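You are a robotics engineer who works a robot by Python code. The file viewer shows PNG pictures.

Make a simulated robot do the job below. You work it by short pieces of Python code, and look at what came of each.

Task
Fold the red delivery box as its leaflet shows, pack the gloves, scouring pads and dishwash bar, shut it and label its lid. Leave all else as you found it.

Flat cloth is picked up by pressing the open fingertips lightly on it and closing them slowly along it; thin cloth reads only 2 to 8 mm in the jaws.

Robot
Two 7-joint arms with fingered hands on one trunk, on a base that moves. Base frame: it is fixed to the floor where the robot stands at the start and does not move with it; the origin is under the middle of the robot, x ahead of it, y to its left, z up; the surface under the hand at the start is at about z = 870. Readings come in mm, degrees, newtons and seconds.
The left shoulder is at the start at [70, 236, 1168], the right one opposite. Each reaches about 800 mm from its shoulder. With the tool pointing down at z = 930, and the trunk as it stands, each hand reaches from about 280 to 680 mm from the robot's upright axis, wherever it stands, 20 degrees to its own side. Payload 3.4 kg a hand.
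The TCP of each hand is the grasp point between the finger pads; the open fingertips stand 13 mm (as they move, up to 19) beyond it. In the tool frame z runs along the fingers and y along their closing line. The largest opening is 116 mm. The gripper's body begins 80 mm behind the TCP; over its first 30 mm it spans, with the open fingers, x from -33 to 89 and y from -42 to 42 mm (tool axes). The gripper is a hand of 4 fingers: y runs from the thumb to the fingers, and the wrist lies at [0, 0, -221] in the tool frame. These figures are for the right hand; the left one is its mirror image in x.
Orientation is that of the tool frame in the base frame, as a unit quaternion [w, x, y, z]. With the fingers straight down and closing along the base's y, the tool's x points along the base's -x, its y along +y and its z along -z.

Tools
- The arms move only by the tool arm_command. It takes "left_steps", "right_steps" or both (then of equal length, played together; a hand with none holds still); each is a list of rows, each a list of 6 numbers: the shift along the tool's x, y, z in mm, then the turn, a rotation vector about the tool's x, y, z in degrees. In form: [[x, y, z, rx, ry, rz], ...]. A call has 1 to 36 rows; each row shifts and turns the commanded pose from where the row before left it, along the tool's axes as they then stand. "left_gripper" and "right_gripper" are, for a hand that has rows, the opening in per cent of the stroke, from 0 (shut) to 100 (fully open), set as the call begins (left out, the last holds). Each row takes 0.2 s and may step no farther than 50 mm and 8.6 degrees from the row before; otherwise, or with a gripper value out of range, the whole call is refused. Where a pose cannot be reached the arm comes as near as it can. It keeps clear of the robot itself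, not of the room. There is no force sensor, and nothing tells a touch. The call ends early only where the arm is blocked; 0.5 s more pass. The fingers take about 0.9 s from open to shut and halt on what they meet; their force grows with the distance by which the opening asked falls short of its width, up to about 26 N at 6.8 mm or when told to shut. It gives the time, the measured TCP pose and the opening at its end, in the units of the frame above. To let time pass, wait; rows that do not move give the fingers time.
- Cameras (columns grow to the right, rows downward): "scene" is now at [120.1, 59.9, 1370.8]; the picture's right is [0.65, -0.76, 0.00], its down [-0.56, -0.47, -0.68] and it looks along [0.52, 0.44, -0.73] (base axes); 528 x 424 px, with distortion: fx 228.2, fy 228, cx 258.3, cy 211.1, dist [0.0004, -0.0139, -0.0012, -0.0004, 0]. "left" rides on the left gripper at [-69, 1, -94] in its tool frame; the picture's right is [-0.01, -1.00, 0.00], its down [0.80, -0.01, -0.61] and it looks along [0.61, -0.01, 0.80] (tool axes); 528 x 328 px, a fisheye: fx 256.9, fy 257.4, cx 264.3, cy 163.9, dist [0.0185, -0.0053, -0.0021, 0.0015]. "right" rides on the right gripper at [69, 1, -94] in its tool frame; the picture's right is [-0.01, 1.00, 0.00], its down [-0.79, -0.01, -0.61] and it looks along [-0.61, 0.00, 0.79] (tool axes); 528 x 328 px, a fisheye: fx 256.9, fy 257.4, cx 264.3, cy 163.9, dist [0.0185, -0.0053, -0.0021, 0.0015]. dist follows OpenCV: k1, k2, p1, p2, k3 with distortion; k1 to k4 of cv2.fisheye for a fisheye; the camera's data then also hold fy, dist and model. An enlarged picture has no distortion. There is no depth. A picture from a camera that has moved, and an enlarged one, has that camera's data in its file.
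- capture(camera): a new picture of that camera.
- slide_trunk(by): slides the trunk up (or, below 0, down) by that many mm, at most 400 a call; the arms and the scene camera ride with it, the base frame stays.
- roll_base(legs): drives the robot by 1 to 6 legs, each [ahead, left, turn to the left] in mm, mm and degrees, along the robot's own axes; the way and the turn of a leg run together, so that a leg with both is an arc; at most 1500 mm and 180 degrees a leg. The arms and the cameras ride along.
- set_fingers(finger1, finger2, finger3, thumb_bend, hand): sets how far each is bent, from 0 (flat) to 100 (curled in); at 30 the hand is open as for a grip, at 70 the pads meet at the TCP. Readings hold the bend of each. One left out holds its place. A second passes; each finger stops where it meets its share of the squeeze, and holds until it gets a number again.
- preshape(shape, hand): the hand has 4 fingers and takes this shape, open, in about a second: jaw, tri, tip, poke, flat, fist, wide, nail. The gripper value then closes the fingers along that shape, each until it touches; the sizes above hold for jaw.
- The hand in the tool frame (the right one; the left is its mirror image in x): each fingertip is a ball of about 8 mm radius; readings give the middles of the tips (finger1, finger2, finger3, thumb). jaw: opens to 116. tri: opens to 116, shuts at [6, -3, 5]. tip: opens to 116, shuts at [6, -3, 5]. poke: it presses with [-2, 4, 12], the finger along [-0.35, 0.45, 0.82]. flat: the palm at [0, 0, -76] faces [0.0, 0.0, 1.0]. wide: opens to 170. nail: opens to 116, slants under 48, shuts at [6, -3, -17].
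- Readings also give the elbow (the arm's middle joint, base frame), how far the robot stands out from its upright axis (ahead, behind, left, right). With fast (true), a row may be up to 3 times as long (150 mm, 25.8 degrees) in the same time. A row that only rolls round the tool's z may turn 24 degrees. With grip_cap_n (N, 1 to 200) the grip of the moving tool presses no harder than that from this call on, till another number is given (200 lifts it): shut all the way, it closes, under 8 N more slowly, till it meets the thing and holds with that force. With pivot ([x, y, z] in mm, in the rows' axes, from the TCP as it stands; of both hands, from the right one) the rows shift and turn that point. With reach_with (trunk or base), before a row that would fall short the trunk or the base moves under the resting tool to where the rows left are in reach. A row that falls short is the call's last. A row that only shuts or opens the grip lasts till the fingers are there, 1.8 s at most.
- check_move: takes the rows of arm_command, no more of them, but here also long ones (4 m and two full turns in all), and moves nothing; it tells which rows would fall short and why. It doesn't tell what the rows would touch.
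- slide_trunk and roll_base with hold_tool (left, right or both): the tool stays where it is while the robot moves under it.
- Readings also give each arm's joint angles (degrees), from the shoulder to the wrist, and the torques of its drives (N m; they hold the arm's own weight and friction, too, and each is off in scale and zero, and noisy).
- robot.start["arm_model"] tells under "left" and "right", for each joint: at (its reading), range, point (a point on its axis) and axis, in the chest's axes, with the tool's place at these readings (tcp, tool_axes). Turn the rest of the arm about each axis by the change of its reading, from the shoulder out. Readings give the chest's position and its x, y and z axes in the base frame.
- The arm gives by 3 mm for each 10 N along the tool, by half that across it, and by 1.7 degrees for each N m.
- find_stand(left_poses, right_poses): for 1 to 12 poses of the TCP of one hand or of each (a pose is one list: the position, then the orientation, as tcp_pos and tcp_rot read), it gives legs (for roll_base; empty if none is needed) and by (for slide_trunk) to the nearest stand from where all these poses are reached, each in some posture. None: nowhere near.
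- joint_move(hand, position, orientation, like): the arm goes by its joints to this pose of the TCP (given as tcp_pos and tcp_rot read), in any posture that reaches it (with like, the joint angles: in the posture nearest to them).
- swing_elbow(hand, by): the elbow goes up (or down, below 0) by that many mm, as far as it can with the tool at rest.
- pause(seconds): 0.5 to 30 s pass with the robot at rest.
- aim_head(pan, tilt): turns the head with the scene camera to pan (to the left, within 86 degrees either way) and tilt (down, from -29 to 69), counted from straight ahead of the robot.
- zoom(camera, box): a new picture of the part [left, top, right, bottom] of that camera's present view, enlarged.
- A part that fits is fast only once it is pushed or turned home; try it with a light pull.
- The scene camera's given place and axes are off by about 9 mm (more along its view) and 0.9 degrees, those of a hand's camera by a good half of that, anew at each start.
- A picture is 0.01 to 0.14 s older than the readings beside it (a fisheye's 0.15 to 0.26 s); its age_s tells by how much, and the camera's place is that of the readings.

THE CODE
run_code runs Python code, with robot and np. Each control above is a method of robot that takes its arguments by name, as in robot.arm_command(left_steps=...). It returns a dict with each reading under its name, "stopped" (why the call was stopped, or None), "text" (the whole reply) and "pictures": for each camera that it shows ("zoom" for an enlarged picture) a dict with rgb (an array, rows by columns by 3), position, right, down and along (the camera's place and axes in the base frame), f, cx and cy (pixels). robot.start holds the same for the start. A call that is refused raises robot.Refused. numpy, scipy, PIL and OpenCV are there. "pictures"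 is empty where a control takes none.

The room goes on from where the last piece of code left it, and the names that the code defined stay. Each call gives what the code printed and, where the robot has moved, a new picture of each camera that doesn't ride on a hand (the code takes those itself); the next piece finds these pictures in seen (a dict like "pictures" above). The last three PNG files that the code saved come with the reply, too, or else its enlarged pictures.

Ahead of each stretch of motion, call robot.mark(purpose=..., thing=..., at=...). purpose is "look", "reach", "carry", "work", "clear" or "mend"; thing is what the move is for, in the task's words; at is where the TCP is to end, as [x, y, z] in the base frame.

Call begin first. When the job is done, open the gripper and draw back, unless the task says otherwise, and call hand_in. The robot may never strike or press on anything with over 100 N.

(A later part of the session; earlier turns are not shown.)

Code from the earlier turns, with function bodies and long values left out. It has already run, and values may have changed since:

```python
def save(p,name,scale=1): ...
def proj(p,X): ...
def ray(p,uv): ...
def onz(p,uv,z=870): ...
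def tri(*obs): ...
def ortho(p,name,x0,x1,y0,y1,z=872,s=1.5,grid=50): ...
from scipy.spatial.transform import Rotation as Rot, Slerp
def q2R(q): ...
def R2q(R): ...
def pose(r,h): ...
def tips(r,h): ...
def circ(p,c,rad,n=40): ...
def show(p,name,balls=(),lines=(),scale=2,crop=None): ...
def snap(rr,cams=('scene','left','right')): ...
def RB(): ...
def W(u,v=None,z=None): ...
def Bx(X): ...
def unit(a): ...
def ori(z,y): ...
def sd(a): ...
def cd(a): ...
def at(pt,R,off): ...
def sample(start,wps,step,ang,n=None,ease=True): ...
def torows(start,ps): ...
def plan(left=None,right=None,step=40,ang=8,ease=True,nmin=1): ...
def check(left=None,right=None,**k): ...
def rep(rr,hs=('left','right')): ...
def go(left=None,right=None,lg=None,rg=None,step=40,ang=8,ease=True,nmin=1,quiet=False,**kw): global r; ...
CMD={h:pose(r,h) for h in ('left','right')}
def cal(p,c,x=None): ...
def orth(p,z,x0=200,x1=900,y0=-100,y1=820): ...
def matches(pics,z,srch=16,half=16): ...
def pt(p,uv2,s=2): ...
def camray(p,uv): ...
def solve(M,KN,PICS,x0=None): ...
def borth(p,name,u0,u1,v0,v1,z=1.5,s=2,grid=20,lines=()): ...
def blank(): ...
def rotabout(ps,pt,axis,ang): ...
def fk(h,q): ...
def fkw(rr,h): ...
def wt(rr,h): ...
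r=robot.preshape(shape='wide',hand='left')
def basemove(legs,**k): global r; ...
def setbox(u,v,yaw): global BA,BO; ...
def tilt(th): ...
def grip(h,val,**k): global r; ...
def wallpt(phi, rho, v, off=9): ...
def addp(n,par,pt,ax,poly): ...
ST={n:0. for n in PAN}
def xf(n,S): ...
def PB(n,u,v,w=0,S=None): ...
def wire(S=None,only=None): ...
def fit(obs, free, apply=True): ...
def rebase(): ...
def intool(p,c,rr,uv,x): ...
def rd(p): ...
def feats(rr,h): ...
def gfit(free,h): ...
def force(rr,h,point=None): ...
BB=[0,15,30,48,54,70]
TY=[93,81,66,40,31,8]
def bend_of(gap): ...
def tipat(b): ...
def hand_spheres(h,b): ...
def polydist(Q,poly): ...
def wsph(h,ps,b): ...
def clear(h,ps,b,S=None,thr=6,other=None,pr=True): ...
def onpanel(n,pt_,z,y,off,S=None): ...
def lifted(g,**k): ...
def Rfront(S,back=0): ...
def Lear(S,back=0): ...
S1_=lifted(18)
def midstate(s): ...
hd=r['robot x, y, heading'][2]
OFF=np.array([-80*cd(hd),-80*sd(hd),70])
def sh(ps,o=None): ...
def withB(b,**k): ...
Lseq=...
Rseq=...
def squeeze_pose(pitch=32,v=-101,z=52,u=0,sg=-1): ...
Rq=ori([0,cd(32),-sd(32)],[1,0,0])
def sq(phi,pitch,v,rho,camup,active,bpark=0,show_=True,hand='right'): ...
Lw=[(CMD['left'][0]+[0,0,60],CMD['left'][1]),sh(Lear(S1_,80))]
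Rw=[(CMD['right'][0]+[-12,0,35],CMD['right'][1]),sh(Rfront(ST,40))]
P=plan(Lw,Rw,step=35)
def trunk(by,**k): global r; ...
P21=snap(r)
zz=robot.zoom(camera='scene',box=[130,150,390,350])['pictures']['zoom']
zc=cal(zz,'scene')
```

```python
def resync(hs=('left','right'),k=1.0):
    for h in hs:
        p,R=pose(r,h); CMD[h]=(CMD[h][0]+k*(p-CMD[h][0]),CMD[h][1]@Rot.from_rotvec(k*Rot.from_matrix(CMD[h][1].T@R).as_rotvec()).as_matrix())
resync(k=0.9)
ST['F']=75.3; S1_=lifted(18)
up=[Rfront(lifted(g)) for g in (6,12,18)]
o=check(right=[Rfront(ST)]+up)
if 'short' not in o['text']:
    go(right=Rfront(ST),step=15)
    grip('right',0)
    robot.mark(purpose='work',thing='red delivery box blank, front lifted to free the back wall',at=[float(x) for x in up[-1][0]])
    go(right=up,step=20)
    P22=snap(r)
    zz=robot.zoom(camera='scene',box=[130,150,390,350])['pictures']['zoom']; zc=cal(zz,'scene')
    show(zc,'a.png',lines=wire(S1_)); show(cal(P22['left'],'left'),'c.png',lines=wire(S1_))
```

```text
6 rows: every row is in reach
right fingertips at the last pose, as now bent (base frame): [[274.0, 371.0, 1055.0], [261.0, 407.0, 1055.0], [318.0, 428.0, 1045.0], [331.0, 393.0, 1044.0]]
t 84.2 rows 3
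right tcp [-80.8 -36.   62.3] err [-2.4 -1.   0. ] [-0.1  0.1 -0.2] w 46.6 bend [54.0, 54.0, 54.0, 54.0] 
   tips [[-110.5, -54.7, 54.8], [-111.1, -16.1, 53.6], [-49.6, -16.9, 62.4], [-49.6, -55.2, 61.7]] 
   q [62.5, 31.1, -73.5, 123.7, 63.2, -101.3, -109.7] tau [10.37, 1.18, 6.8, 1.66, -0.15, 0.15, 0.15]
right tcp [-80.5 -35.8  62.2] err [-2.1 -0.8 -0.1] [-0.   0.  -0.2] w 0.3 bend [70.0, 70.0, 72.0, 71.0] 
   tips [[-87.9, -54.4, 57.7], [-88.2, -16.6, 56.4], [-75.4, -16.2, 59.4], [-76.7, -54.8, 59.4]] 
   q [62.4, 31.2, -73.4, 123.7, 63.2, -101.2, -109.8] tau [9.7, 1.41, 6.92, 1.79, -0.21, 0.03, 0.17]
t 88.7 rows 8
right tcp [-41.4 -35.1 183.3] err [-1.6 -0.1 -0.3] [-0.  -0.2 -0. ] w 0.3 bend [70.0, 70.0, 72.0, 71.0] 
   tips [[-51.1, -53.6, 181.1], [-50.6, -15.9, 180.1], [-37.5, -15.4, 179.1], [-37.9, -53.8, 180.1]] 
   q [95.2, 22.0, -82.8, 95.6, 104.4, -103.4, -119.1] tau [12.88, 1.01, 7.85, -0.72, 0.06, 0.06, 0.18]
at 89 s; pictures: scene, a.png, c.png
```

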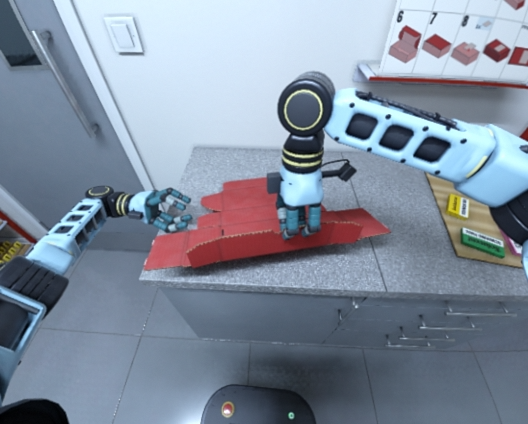

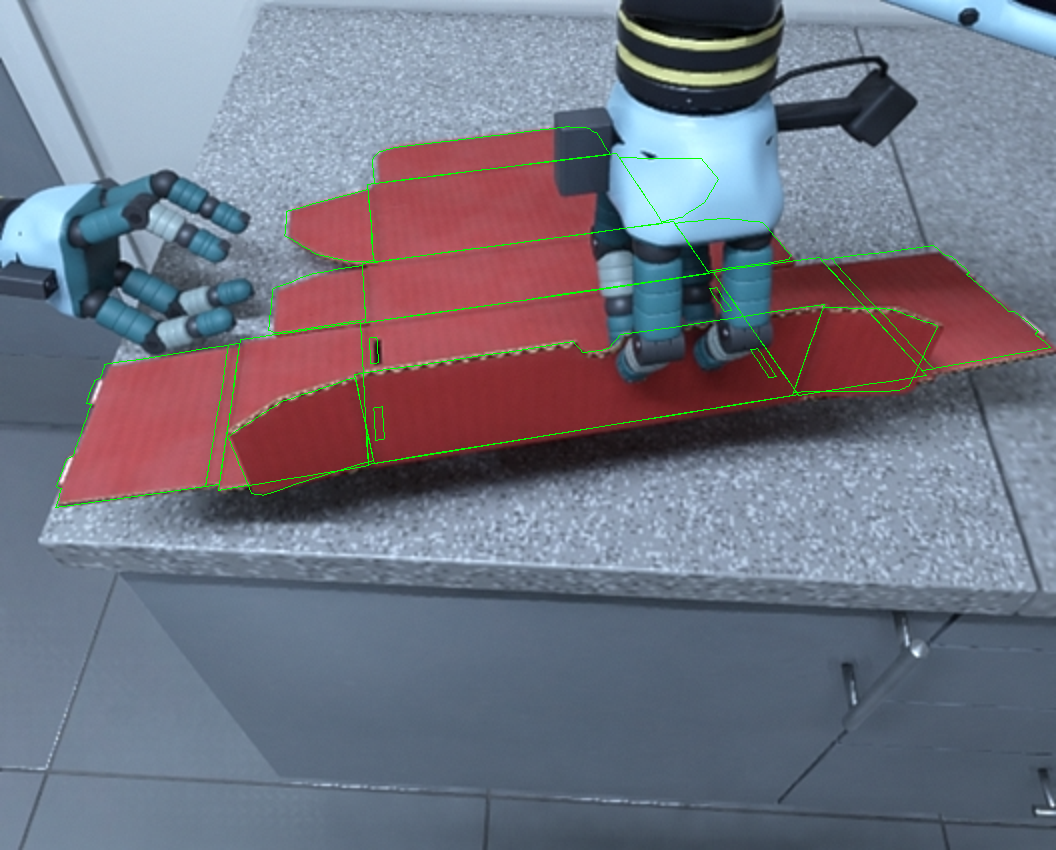

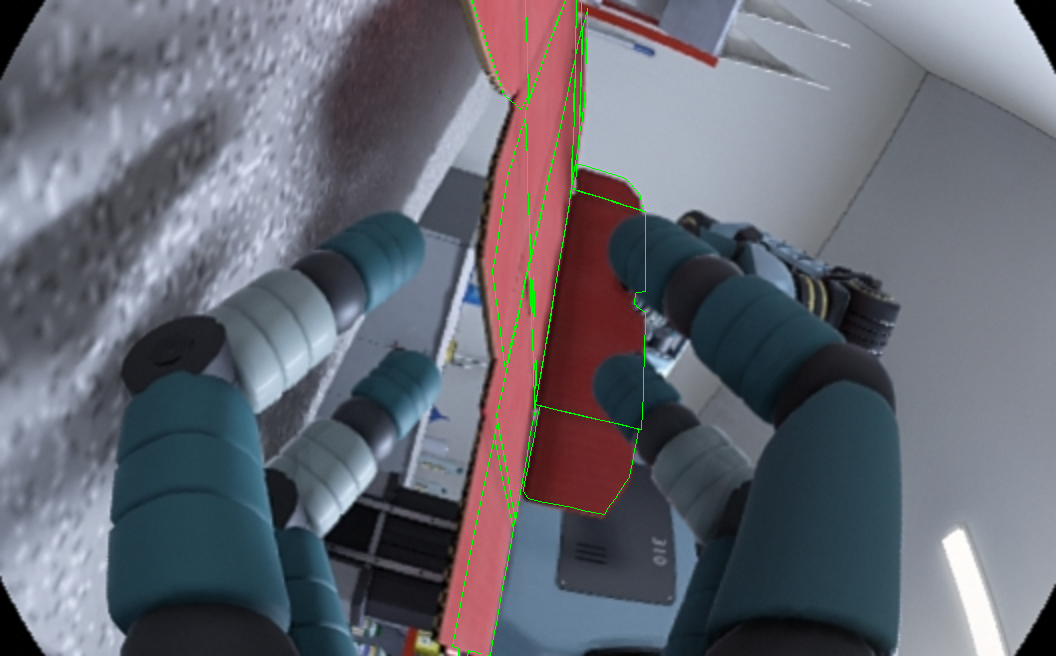

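```python
Sg=dict(S1_); Sg['z']-=2
robot.mark(purpose='reach',thing='back wall of the red delivery box',at=[float(x) for x in Lear(Sg)[0]])
go(left=Lear(Sg),step=22)
A=robot.capture(camera='left')['pictures']['left']; show(cal(A,'left'),'a.png',lines=wire(Sg,['B','eBL','fL']))
grip('left',0)
A=robot.capture(camera='left')['pictures']['left']; show(cal(A,'left'),'b.png',lines=wire(Sg,['B','eBL','fL']))
ss=np.linspace(0,1,7)[1:]
def lead(S,a): S=dict(S); S['B']+=a; return S
def Lroll(S,a):  # the hand leads the wall by a degrees about the pinch point
    ps=Lear(S); c=Bx(ps[0]+ps[1]@np.array([0,0,5.])); return rotabout(ps,c,[0,-1,0],a)
Lw=[Lroll(midstate(s_),5*min(1,2*s_)) for s_ in ss]; Rw=[Rfront(midstate(s_)) for s_ in ss]
o=check(left=Lw,right=Rw,step=15)
```

```text
t 91.0 rows 5
left tcp [118.6 123.9  64.1] err [-2.4  1.2 -1.9] [-0.3  0.1 -0. ] w 36.5 bend [57.0, 57.0, 57.0, 57.0] 
   tips [[127.9, 117.6, 33.9], [92.3, 127.9, 44.2], [107.5, 119.5, 95.3], [142.4, 110.4, 83.3]] 
   q [37.1, 34.9, -35.9, 56.3, 134.2, -86.4, 97.1] tau [9.38, 4.84, 3.64, 4.57, 0.66, -0.18, -0.02]
left tcp [118.7 123.3  64.1] err [-2.2  0.6 -1.9] [ 0.  -0.   0.1] w 0.1 bend [71.0, 71.0, 71.0, 72.0] 
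   tips [[133.7, 116.3, 52.3], [99.0, 125.3, 64.0], [101.0, 124.4, 75.3], [136.1, 113.8, 62.9]] 
   q [37.2, 35.0, -36.0, 56.6, 133.9, -86.2, 97.3] tau [9.18, 6.0, 3.8, 3.83, 0.58, -0.01, 0.05]
14 rows: every row is in reach
left fingertips at the last pose, as now bent (base frame): [[369.0, 588.0, 928.0], [353.0, 593.0, 894.0], [343.0, 587.0, 897.0], [359.0, 583.0, 931.0]]
right fingertips at the last pose, as now bent (base frame): [[261.0, 366.0, 928.0], [247.0, 402.0, 928.0], [258.0, 406.0, 929.0], [272.0, 370.0, 929.0]]
at 93 s; pictures: scene, a.png, b.png
```

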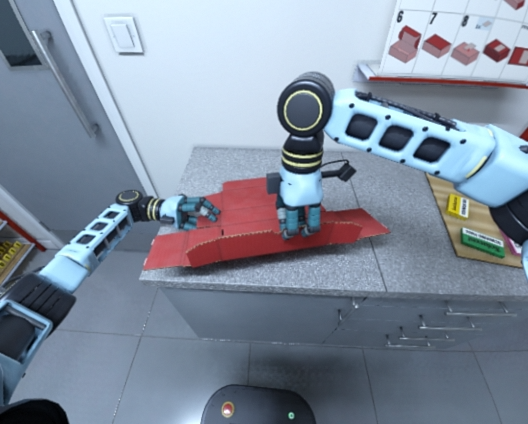

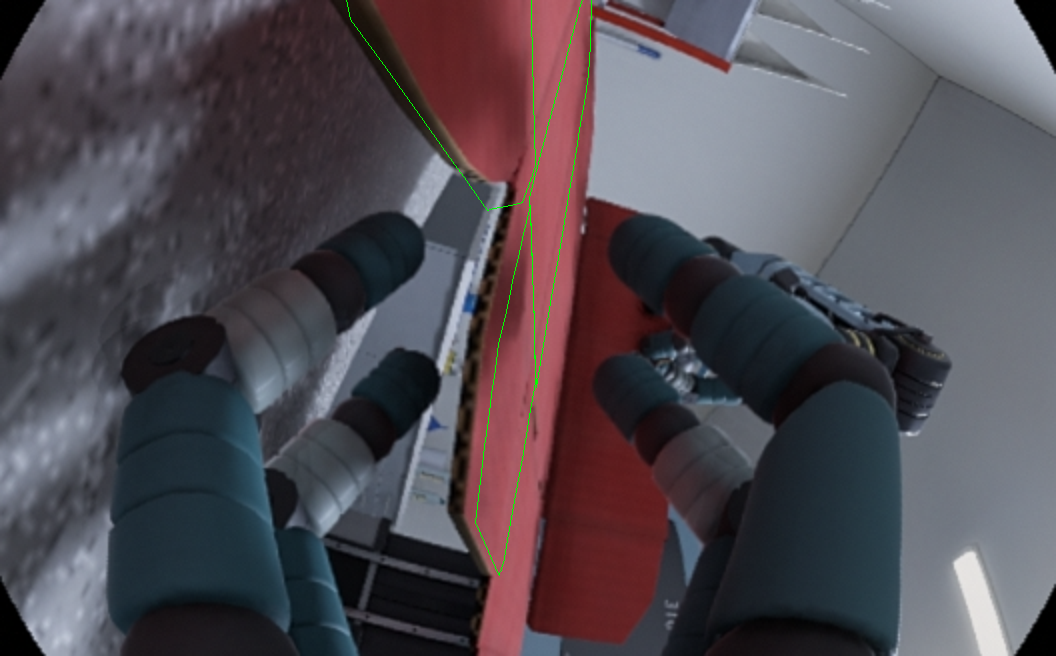

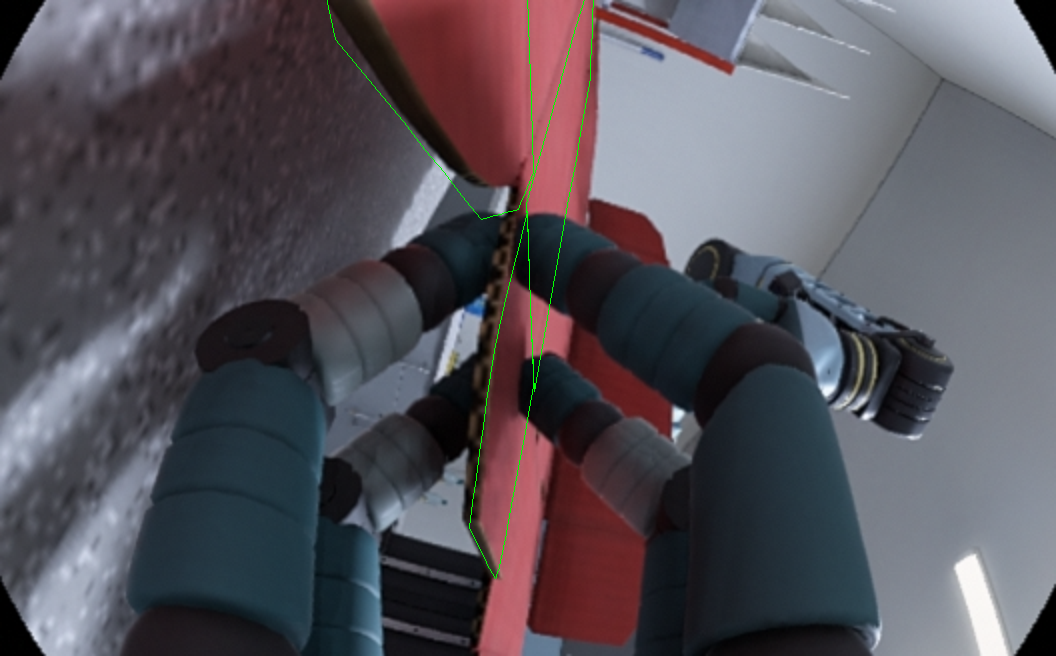

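```python
robot.mark(purpose='work',thing='back wall of the red delivery box',at=[float(x) for x in Lroll(withB(113),7)[0]])
go(left=Lw,right=Rw,step=15)
P23=snap(r); ST['B']=65; print(force(r,'right',[0,0,5]))
zz=robot.zoom(camera='scene',box=[130,130,390,330])['pictures']['zoom']; zc=cal(zz,'scene')
show(zc,'a.png',lines=wire()); show(cal(P23['right'],'right'),'b.png',lines=wire());show(cal(P23['left'],'left'),'c.png',lines=wire())
```

```text
t 96.6 rows 14
left tcp [ 81.5 122.4  43. ] err [-0.7 -0.4 -1.4] [ 0.   0.5 -0.1] w 0.1 bend [70.0, 71.0, 70.0, 73.0] 
   tips [[96.1, 113.2, 56.5], [79.9, 123.5, 22.7], [68.3, 122.9, 26.2], [84.0, 113.8, 60.7]] 
   q [7.7, 46.4, -20.3, 97.8, 115.9, -53.2, 29.7] tau [4.96, 7.68, 4.09, 5.42, 0.21, -0.04, -0.26]
right tcp [-79.4 -35.3  62.6] err [-1.  -0.3  0.3] [0.  0.1 0.2] w 0.3 bend [70.0, 70.0, 72.0, 70.0] 
   tips [[-86.3, -54.2, 57.7], [-87.2, -16.7, 58.1], [-74.4, -15.6, 59.8], [-74.9, -54.3, 59.2]] 
   q [85.3, 33.1, -94.5, 123.2, 75.1, -84.2, -104.1] tau [9.18, 0.97, 6.81, 0.44, -0.15, 0.48, 0.09]
[ 0.8  1.8 -3.9]
at 97 s; pictures: scene, a.png, b.png, c.png
```

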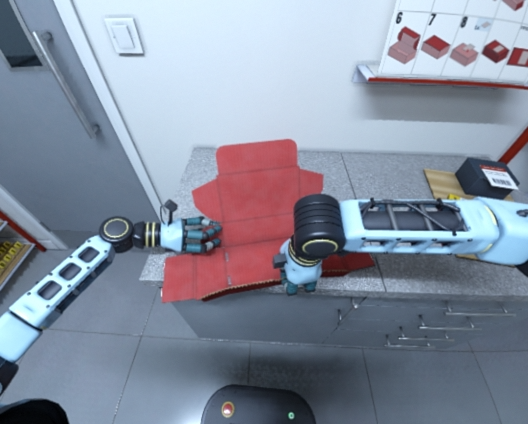

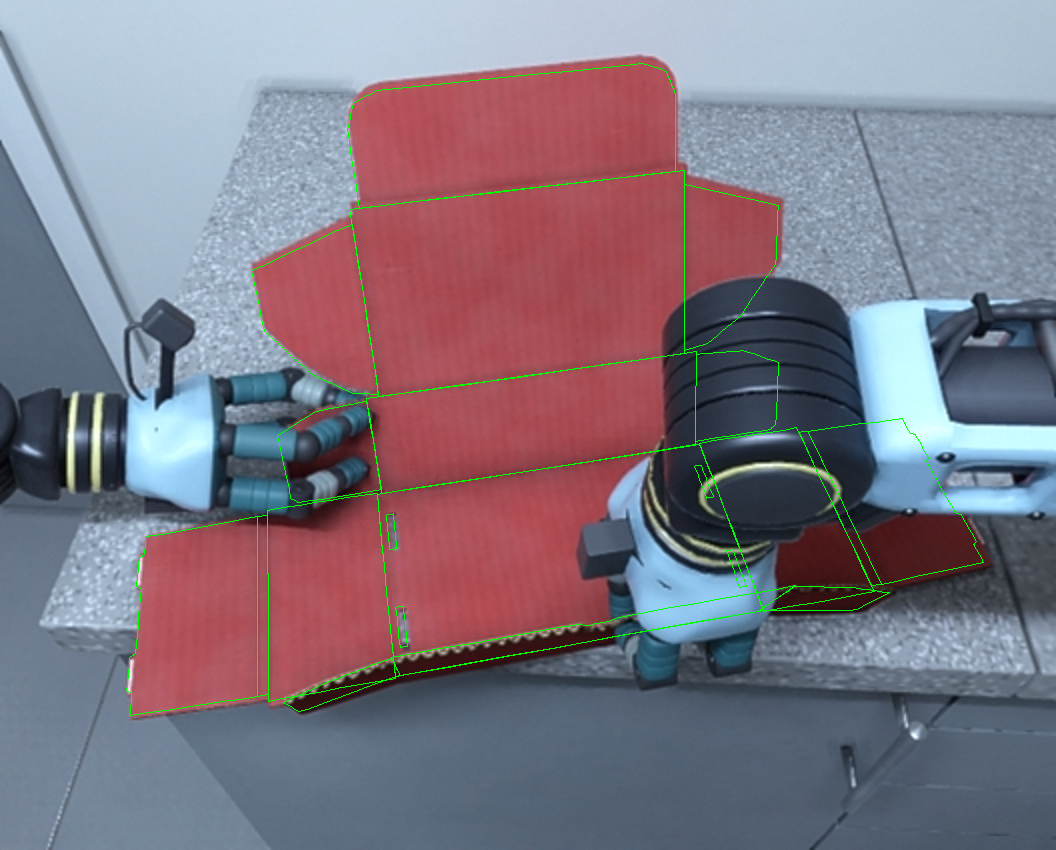

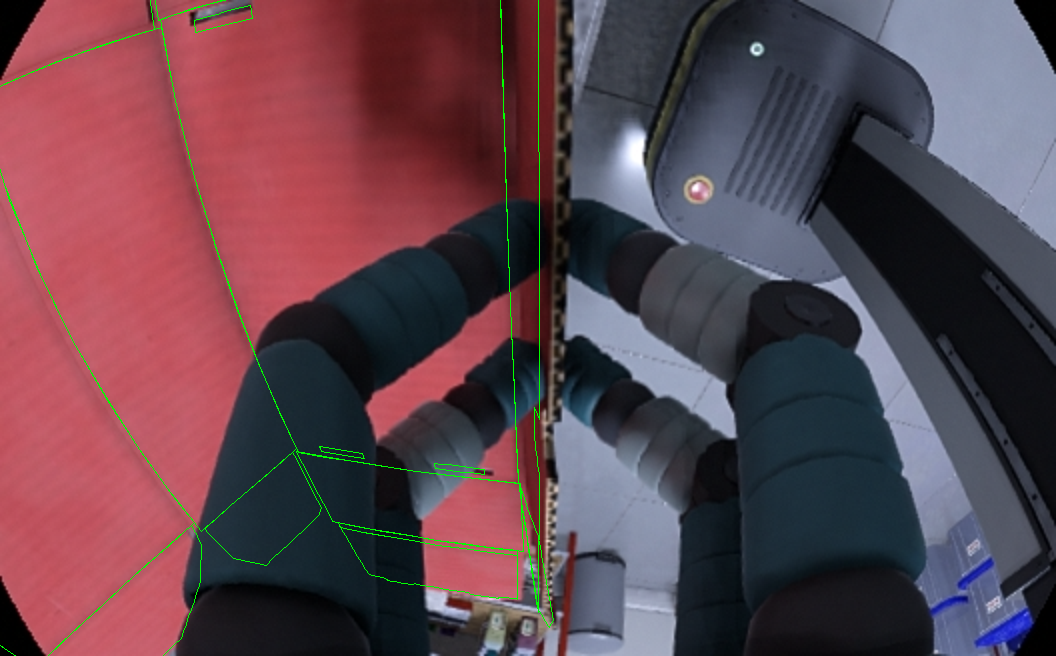

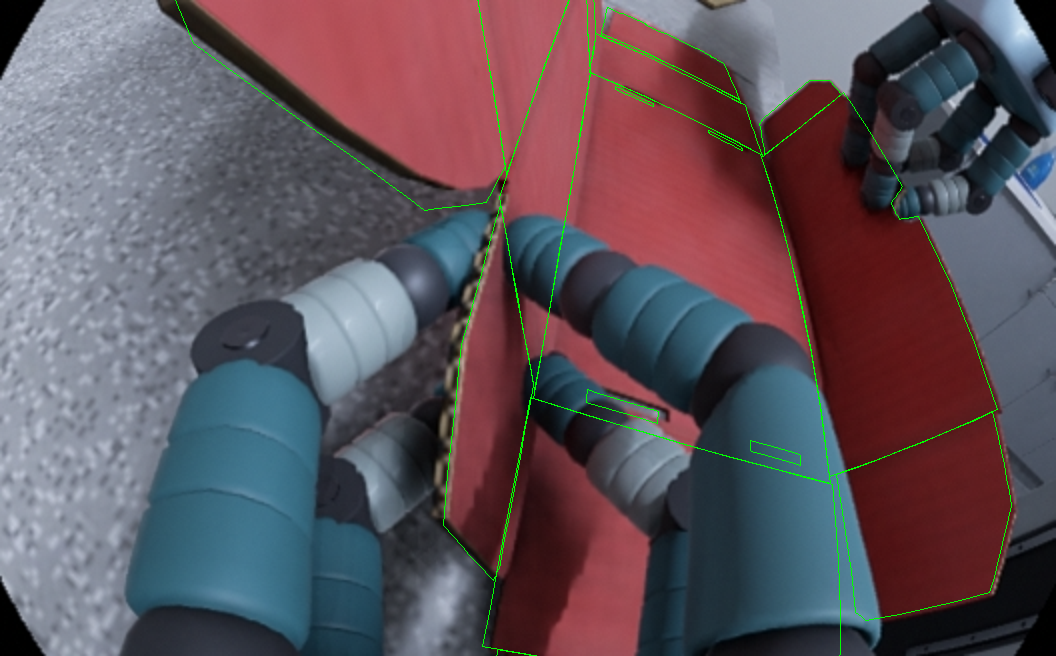

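```python
def cup(v=-102,z=52,pitch=28,u=0,b=21,roll=0,hand='right'):
    sg=1 if hand=='right' else -1
    R=ori([0,sg*cd(pitch),-sd(pitch)],[1,0,0])@Rot.from_euler('z',roll,degrees=True).as_matrix()
    return at([u,v,z],R,[19*sg,0,tipat(b)[1]])
Sx=withB(87,F=87,eFR=25,eBR=25)
for b in (18,20,22): clear('right',cup(b=b),b,Sx,thr=3)
pre=cup(v=-205,z=100,b=0)
clear('right',pre,0,withB(125),thr=25)
mid=at([-70,-170,150],ori([0,0.25,-1],[0,1,0]),[0,0,0])
Rw=[(CMD['right'][0]+[0,0,50],CMD['right'][1]),mid,pre]
check(right=Rw+[cup()])
P=plan(right=Rw)
for ps in P['right'][::3]: clear('right',ps,0,thr=12)
def Lroll2(b,sw):
    S=withB(b); z=np.array([-sd(15),-cd(15),-np.tan(np.radians(9-sw))])
    return onpanel('B',np.array([107,118,0]),z,[0,0,-1],[0,0,5],S),S
for b,sw in ((100,8),(115,16),(128,24),(132,24)):
    ps,S=Lroll2(b,sw); o=clear('left',ps,70,S,thr=5,pr=False); print(b,{a+'/'+c:x for (a,c),x in o.items() if c not in ('B','eBL','lid','fL')})
check(left=[Lroll2(b,sw)[0] for b,sw in ((85,0),(100,8),(115,16),(130,24))])
```

```text
right {'fin4/F': -3.2, 'fin1/B': -3.2, 'fin3/eFR': 2.3, 'prox3/eFR': -0.7, 'fin4/eFR': -6.0, 'prox4/eFR': -0.6, 'fin1/eBR': -6.0, 'prox1/eBR': -0.6, 'fin2/eBR': 2.3, 'prox2/eBR': -0.7}
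right {'tip4/F': 1.2, 'fin4/F': -4.3, 'tip1/B': 1.2, 'fin1/B': -4.3, 'fin3/eFR': 2.0, 'prox3/eFR': -0.3, 'fin4/eFR': -6.4, 'prox4/eFR': -0.1, 'fin1/eBR': -6.4, 'prox1/eBR': -0.1, 'fin2/eBR': 2.0, 'prox2/eBR': -0.3}
right {'tip4/F': -0.8, 'fin4/F': -5.1, 'tip1/B': -0.8, 'fin1/B': -5.1, 'fin3/eFR': 1.7, 'prox3/eFR': -0.4, 'tip4/eFR': 2.4, 'fin4/eFR': -6.9, 'prox4/eFR': 0.3, 'tip1/eBR': 2.4, 'fin1/eBR': -6.9, 'prox1/eBR': 0.3, 'fin2/eBR': 1.7, 'prox2/eBR': -0.4}
right {}
34 rows: every row is in reach
right fingertips at the last pose, as now bent (base frame): [[365.0, 357.0, 922.0], [371.0, 340.0, 888.0], [360.0, 336.0, 888.0], [353.0, 352.0, 922.0]]
right {}
right {}
right {}
right {}
right {}
right {}
right {}
right {}
right {}
right {}
right {}
100 {}
115 {}
128 {'fin3/oL': 4.1}
132 {'fin3/oL': 1.1, 'fin3/counter': 3.4}
10 rows: every row is in reach
left fingertips at the last pose, as now bent (base frame): [[309.0, 561.0, 923.0], [325.0, 579.0, 893.0], [315.0, 579.0, 887.0], [299.0, 562.0, 917.0]]
at 97 s; pictures: scene
```

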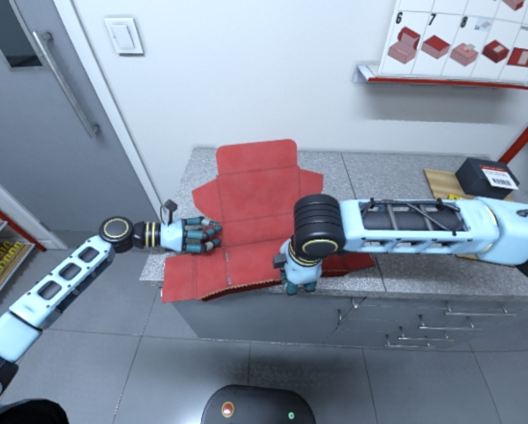

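```python
robot.mark(purpose='clear',thing='front wall of the red delivery box',at=[float(x) for x in pre[0]])
r=robot.preshape(shape='wide',hand='right')
robot.mark(purpose='work',thing='back wall of the red delivery box',at=[float(x) for x in Lroll2(124,17)[0][0]])
P=plan(right=Rw,step=40); n=len(P['right']); print(n)
Lp=[Lroll2(b,sw)[0] for b,sw in ((85,0),(100,6),(112,12),(124,17))]
nl=12; Ls=[CMD['left']]*(n-nl)+sample(CMD['left'],Lp,40,8,nl)
def run2(Ls=None,Rs=None,lg=None,rg=None,quiet=False,**kw):
    global r
    P={h:s for h,s in (('left',Ls),('right',Rs)) if s is not None}; n=len(list(P.values())[0])
    for i in range(0,n,36):
        a={h+'_steps':torows(CMD[h],P[h][i:i+36]) for h in P}
        if lg is not None and i==0: a['left_gripper']=lg
        if rg is not None and i==0: a['right_gripper']=rg
        r=robot.arm_command(**a,**kw)
        for h in P: CMD[h]=P[h][min(i+36,n)-1]
        if r['stopped']: print('STOPPED',r['stopped']); print(r['text']); break
    if not quiet: print('t',r['clock'],'rows',n); rep(r,list(P))
run2(Ls,P['right'])
P24=snap(r); ST['B']=121
zz=robot.zoom(camera='scene',box=[130,130,390,330])['pictures']['zoom']; zc=cal(zz,'scene')
show(zc,'a.png',lines=wire()); show(cal(P24['right'],'right'),'b.png',lines=wire())
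```

```text
31
t 105.0 rows 31
left tcp [ 36.  121.7  41. ] err [-2.3 -1.   1.9] [-0.1 -0.3  0.4] w 0.1 bend [71.0, 71.0, 71.0, 71.0] 
   tips [[31.8, 111.8, 58.7], [50.7, 121.4, 26.8], [40.9, 124.2, 20.3], [20.7, 114.0, 51.3]] 
   q [-3.5, 44.0, -12.3, 106.6, 110.7, -54.6, -20.7] tau [3.17, 7.89, 2.15, 1.99, -0.87, 0.05, -0.01]
right tcp [ 2.000e-01 -2.041e+02  7.810e+01] err [ 0.2 -0.8  0.5] [0.2 0.1 0.4] w 168.6 bend [0.0, 0.0, 2.0, 2.0] 
   tips [[94.5, -205.9, 100.2], [94.4, -224.4, 67.9], [-90.3, -223.1, 66.8], [-94.0, -206.9, 100.6]] 
   q [69.5, 51.4, -84.5, 66.8, 145.3, -82.9, -12.9] tau [12.25, 2.67, 7.31, 0.66, 0.68, -0.03, 0.17]
at 105 s; pictures: scene, a.png, b.png
```

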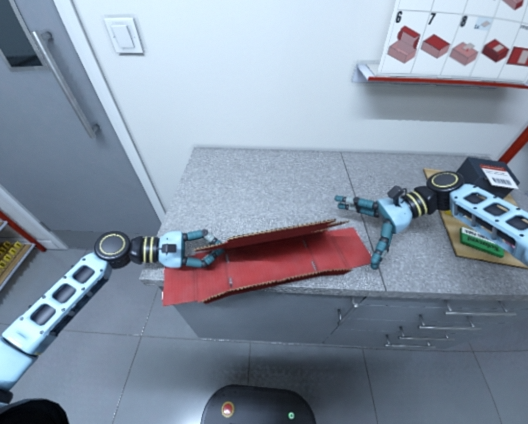

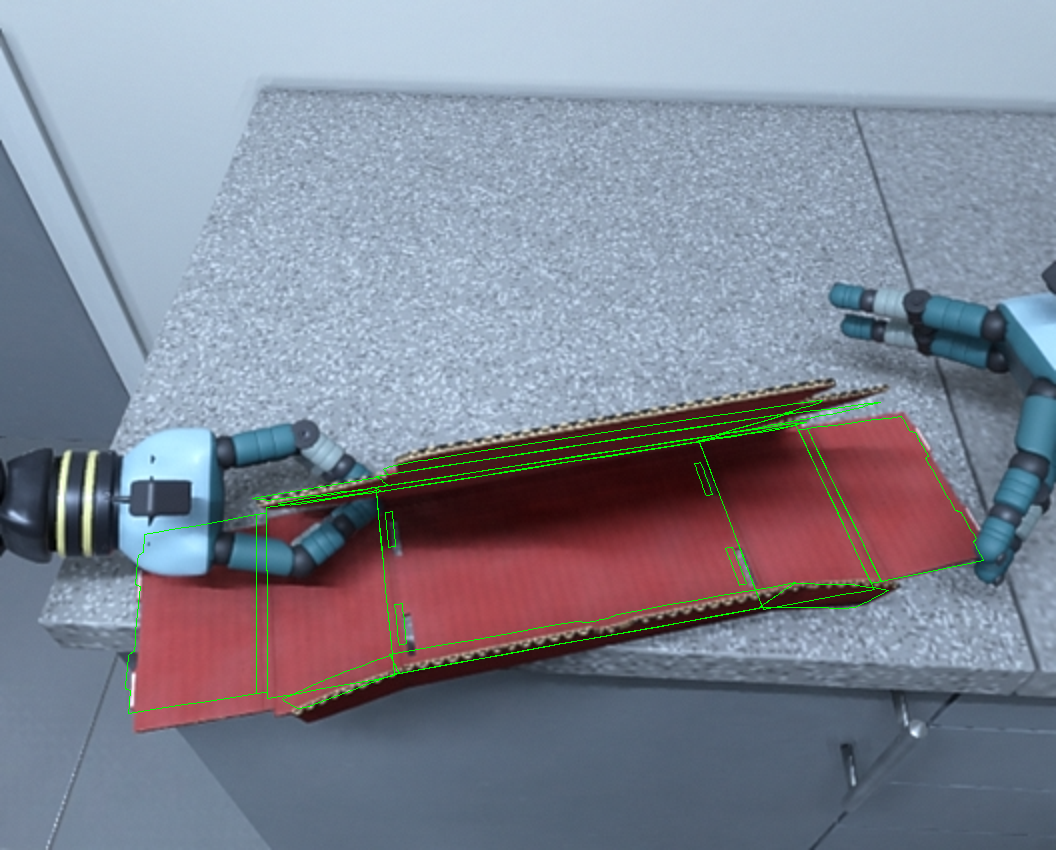

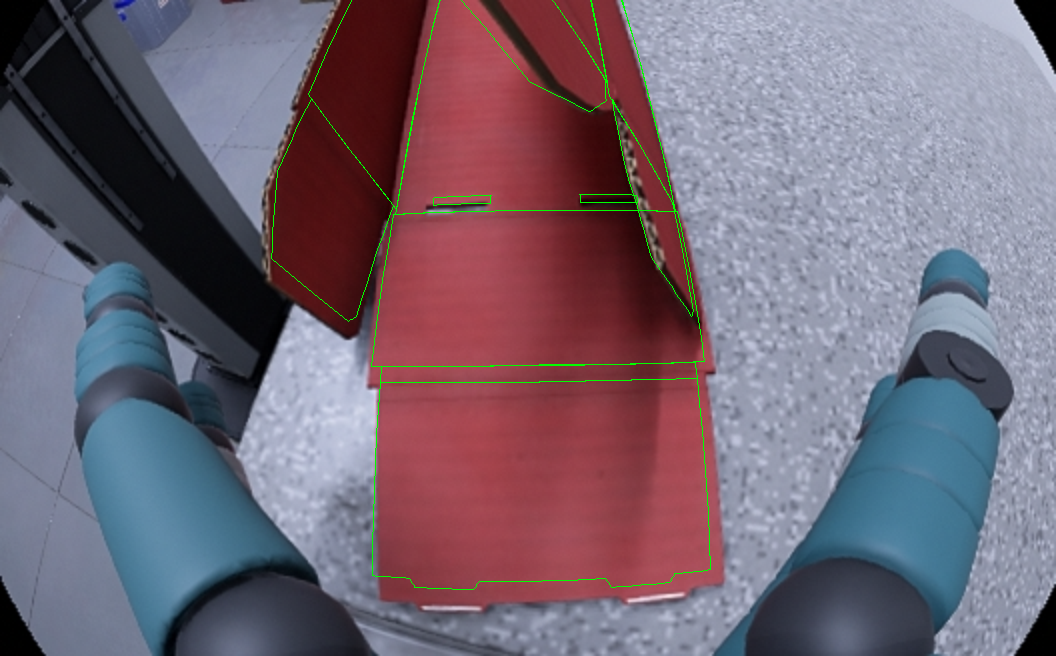

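```python
r=robot.pause(seconds=6); print(r['left_joint torques'],r['left_fingertips'])
go(left=[Lroll2(b,sw)[0] for b,sw in ((112,12),(100,8),(90,6))],step=15)
for i in range(3):
    r=robot.pause(seconds=0.5); print(r['left_joint torques'])
P25=snap(r); ST['B']=88
zz=robot.zoom(camera='scene',box=[130,130,390,330])['pictures']['zoom']; zc=cal(zz,'scene')
show(zc,'a.png',lines=wire()); show(cal(P25['right'],'right'),'b.png',lines=wire()); show(cal(P25['left'],'left'),'c.png',lines=wire())
```

```text
[3.2, 7.8, 2.72, 2.22, -0.77, 0.14, 0.0] [[-19.1, 5.7, 2.4], [19.2, 4.9, 4.9], [19.8, -7.1, 3.8], [-18.6, -6.4, 3.9]]
t 112.5 rows 5
left tcp [ 58.9 122.4  45.7] err [-3.8 -0.4 -0.8] [-0.1 -0.1  0. ] w 0.1 bend [71.0, 71.0, 71.0, 71.0] 
   tips [[64.7, 115.5, 63.6], [64.1, 122.9, 26.0], [52.1, 123.5, 25.5], [52.7, 113.6, 62.6]] 
   q [1.9, 45.8, -16.5, 101.8, 116.6, -52.9, 8.6] tau [5.26, 8.38, 4.26, 3.84, 0.23, 0.12, 0.0]
[5.03, 7.71, 4.43, 4.59, 0.1, 0.13, -0.04]
[4.89, 7.7, 4.03, 4.3, 0.1, 0.16, -0.05]
[4.85, 8.29, 4.02, 4.23, 0.05, 0.12, -0.04]
at 114 s; pictures: scene, a.png, b.png, c.png
```

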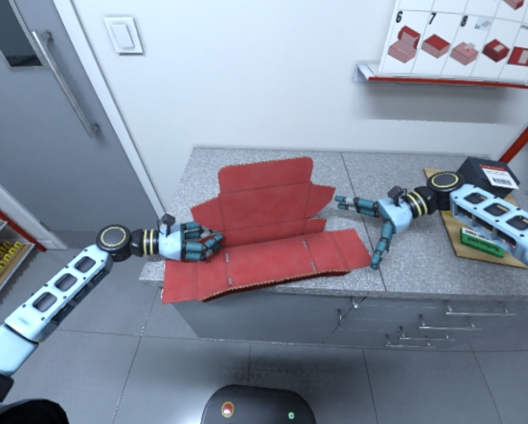

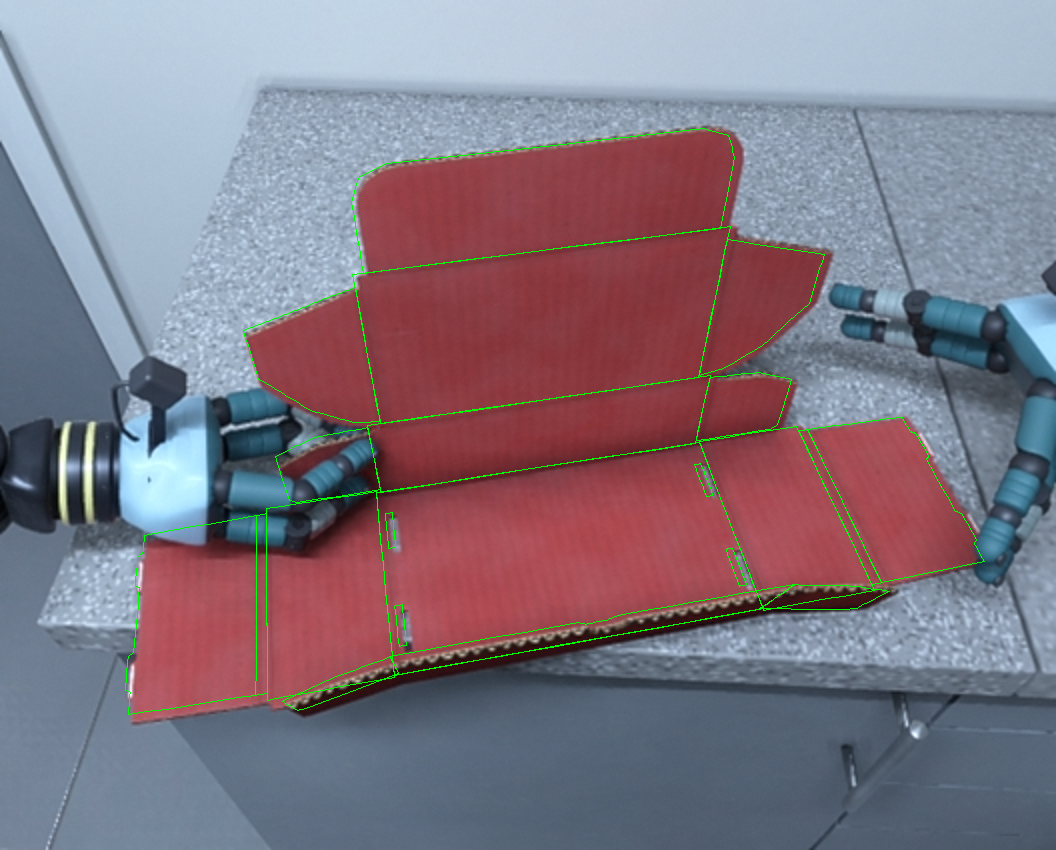

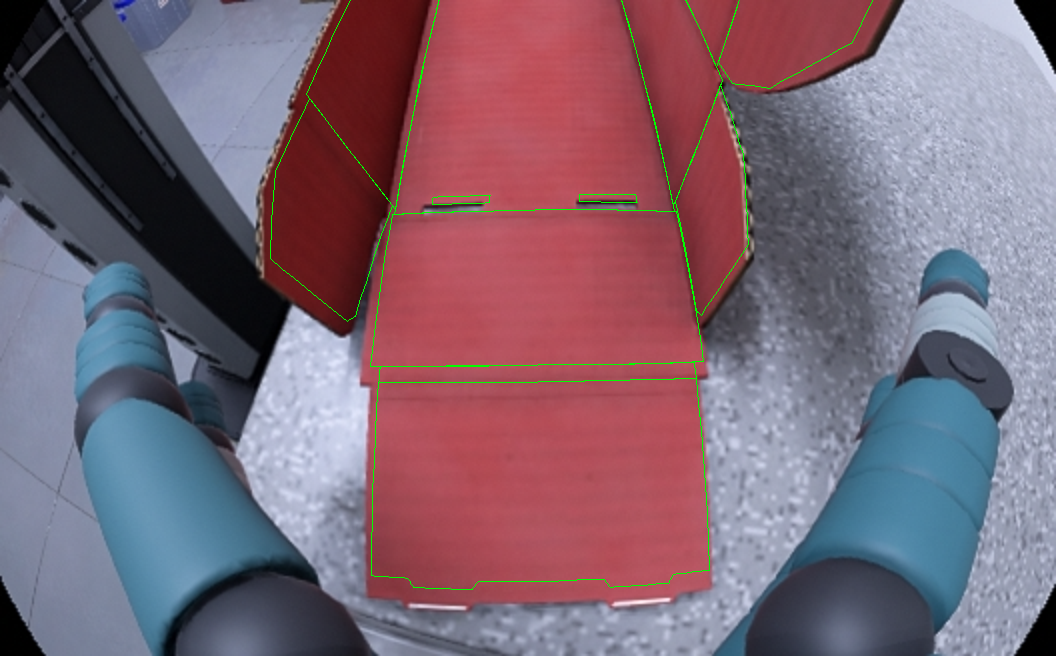

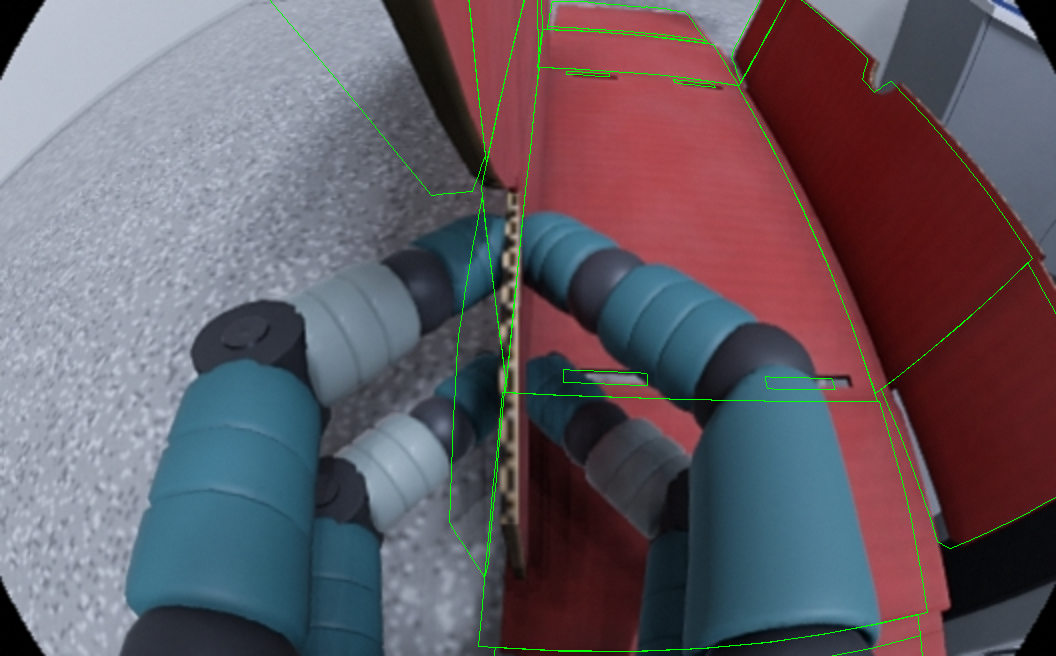

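```python
pr=cal(P25['right'],'right'); pl=cal(P25['left'],'left')
fit([(zc,(132,723),2,'iL',-58,263),(zc,(906,417),2,'iR',58,-263),(zc,(395,534),2,'base',33,106),(zc,(407,629),2,'base',-33,106),(zc,(708,481),2,'base',33,-106),(zc,(745,571),2,'base',-33,-106),(zc,(244,330),2,'fL',229,164),(zc,(832,251),2,'fR',229,-164),(zc,(286,707),2,'eFL',-118,169),(zc,(893,591),2,'eFR',-118,-169),
 (pr,(367,599),2,'iR',-58,-263),(pr,(713,587),2,'iR',58,-263),(pr,(453,208),2,'base',-33,-106),(pr,(258,277),2,'eFR',-118,-169),(pr,(753,255),2,'eBR',118,-169),(pl,(878,92),2,'F',-126,0)],['u','v','yaw','F','B','eFL','eFR','eBR','pitch','z'])
print(ST)
```

```text
{'u': -3.3, 'v': -3.8, 'yaw': 0.4, 'F': 70.3, 'B': 86.1, 'eFL': -2.9, 'eFR': -3.9, 'eBR': -1.8, 'pitch': -1.2, 'z': 0.4} res [1.6 1.2 0.9 0.8 0.8 1.8 2.3 1.1 1.6 2.7 4.4 3.3 0.9 2.2 1.4 0.7]
{'base': 0.0, 'F': np.float64(70.29910143844431), 'B': np.float64(86.13339622756897), 'lid': 0.0, 'tuck': 0.0, 'eFL': np.float64(-2.9228722170746124), 'eBL': 0.0, 'oL': 0.0, 'sL': 0.0, 'iL': 0.0, 'fL': 0.0, 'eFR': np.float64(-3.880599395382958), 'eBR': np.float64(-1.770880749682383), 'oR': 0.0, 'sR': 0.0, 'iR': 0.0, 'fR': 0.0, 'u': np.float64(-3.306105385536466), 'v': np.float64(-3.7884263050876426), 'yaw': np.float64(0.42506543414297404), 'z': np.float64(0.37564422650334006), 'pitch': np.float64(-1.1512465856490923), 'roll': 0.0}
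at 114 s; pictures: none, as the robot has not moved
```

```python
z1=cal(robot.zoom(camera='scene',box=[190,265,250,310])['pictures']['zoom'],'scene')
z2=cal(robot.zoom(camera='scene',box=[300,245,360,290])['pictures']['zoom'],'scene')
show(z1,'a.png',lines=wire());show(z2,'b.png',lines=wire()); show(pr,'c.png',lines=wire())
```

```text
at 114 s; pictures: a.png, b.png, c.png
```

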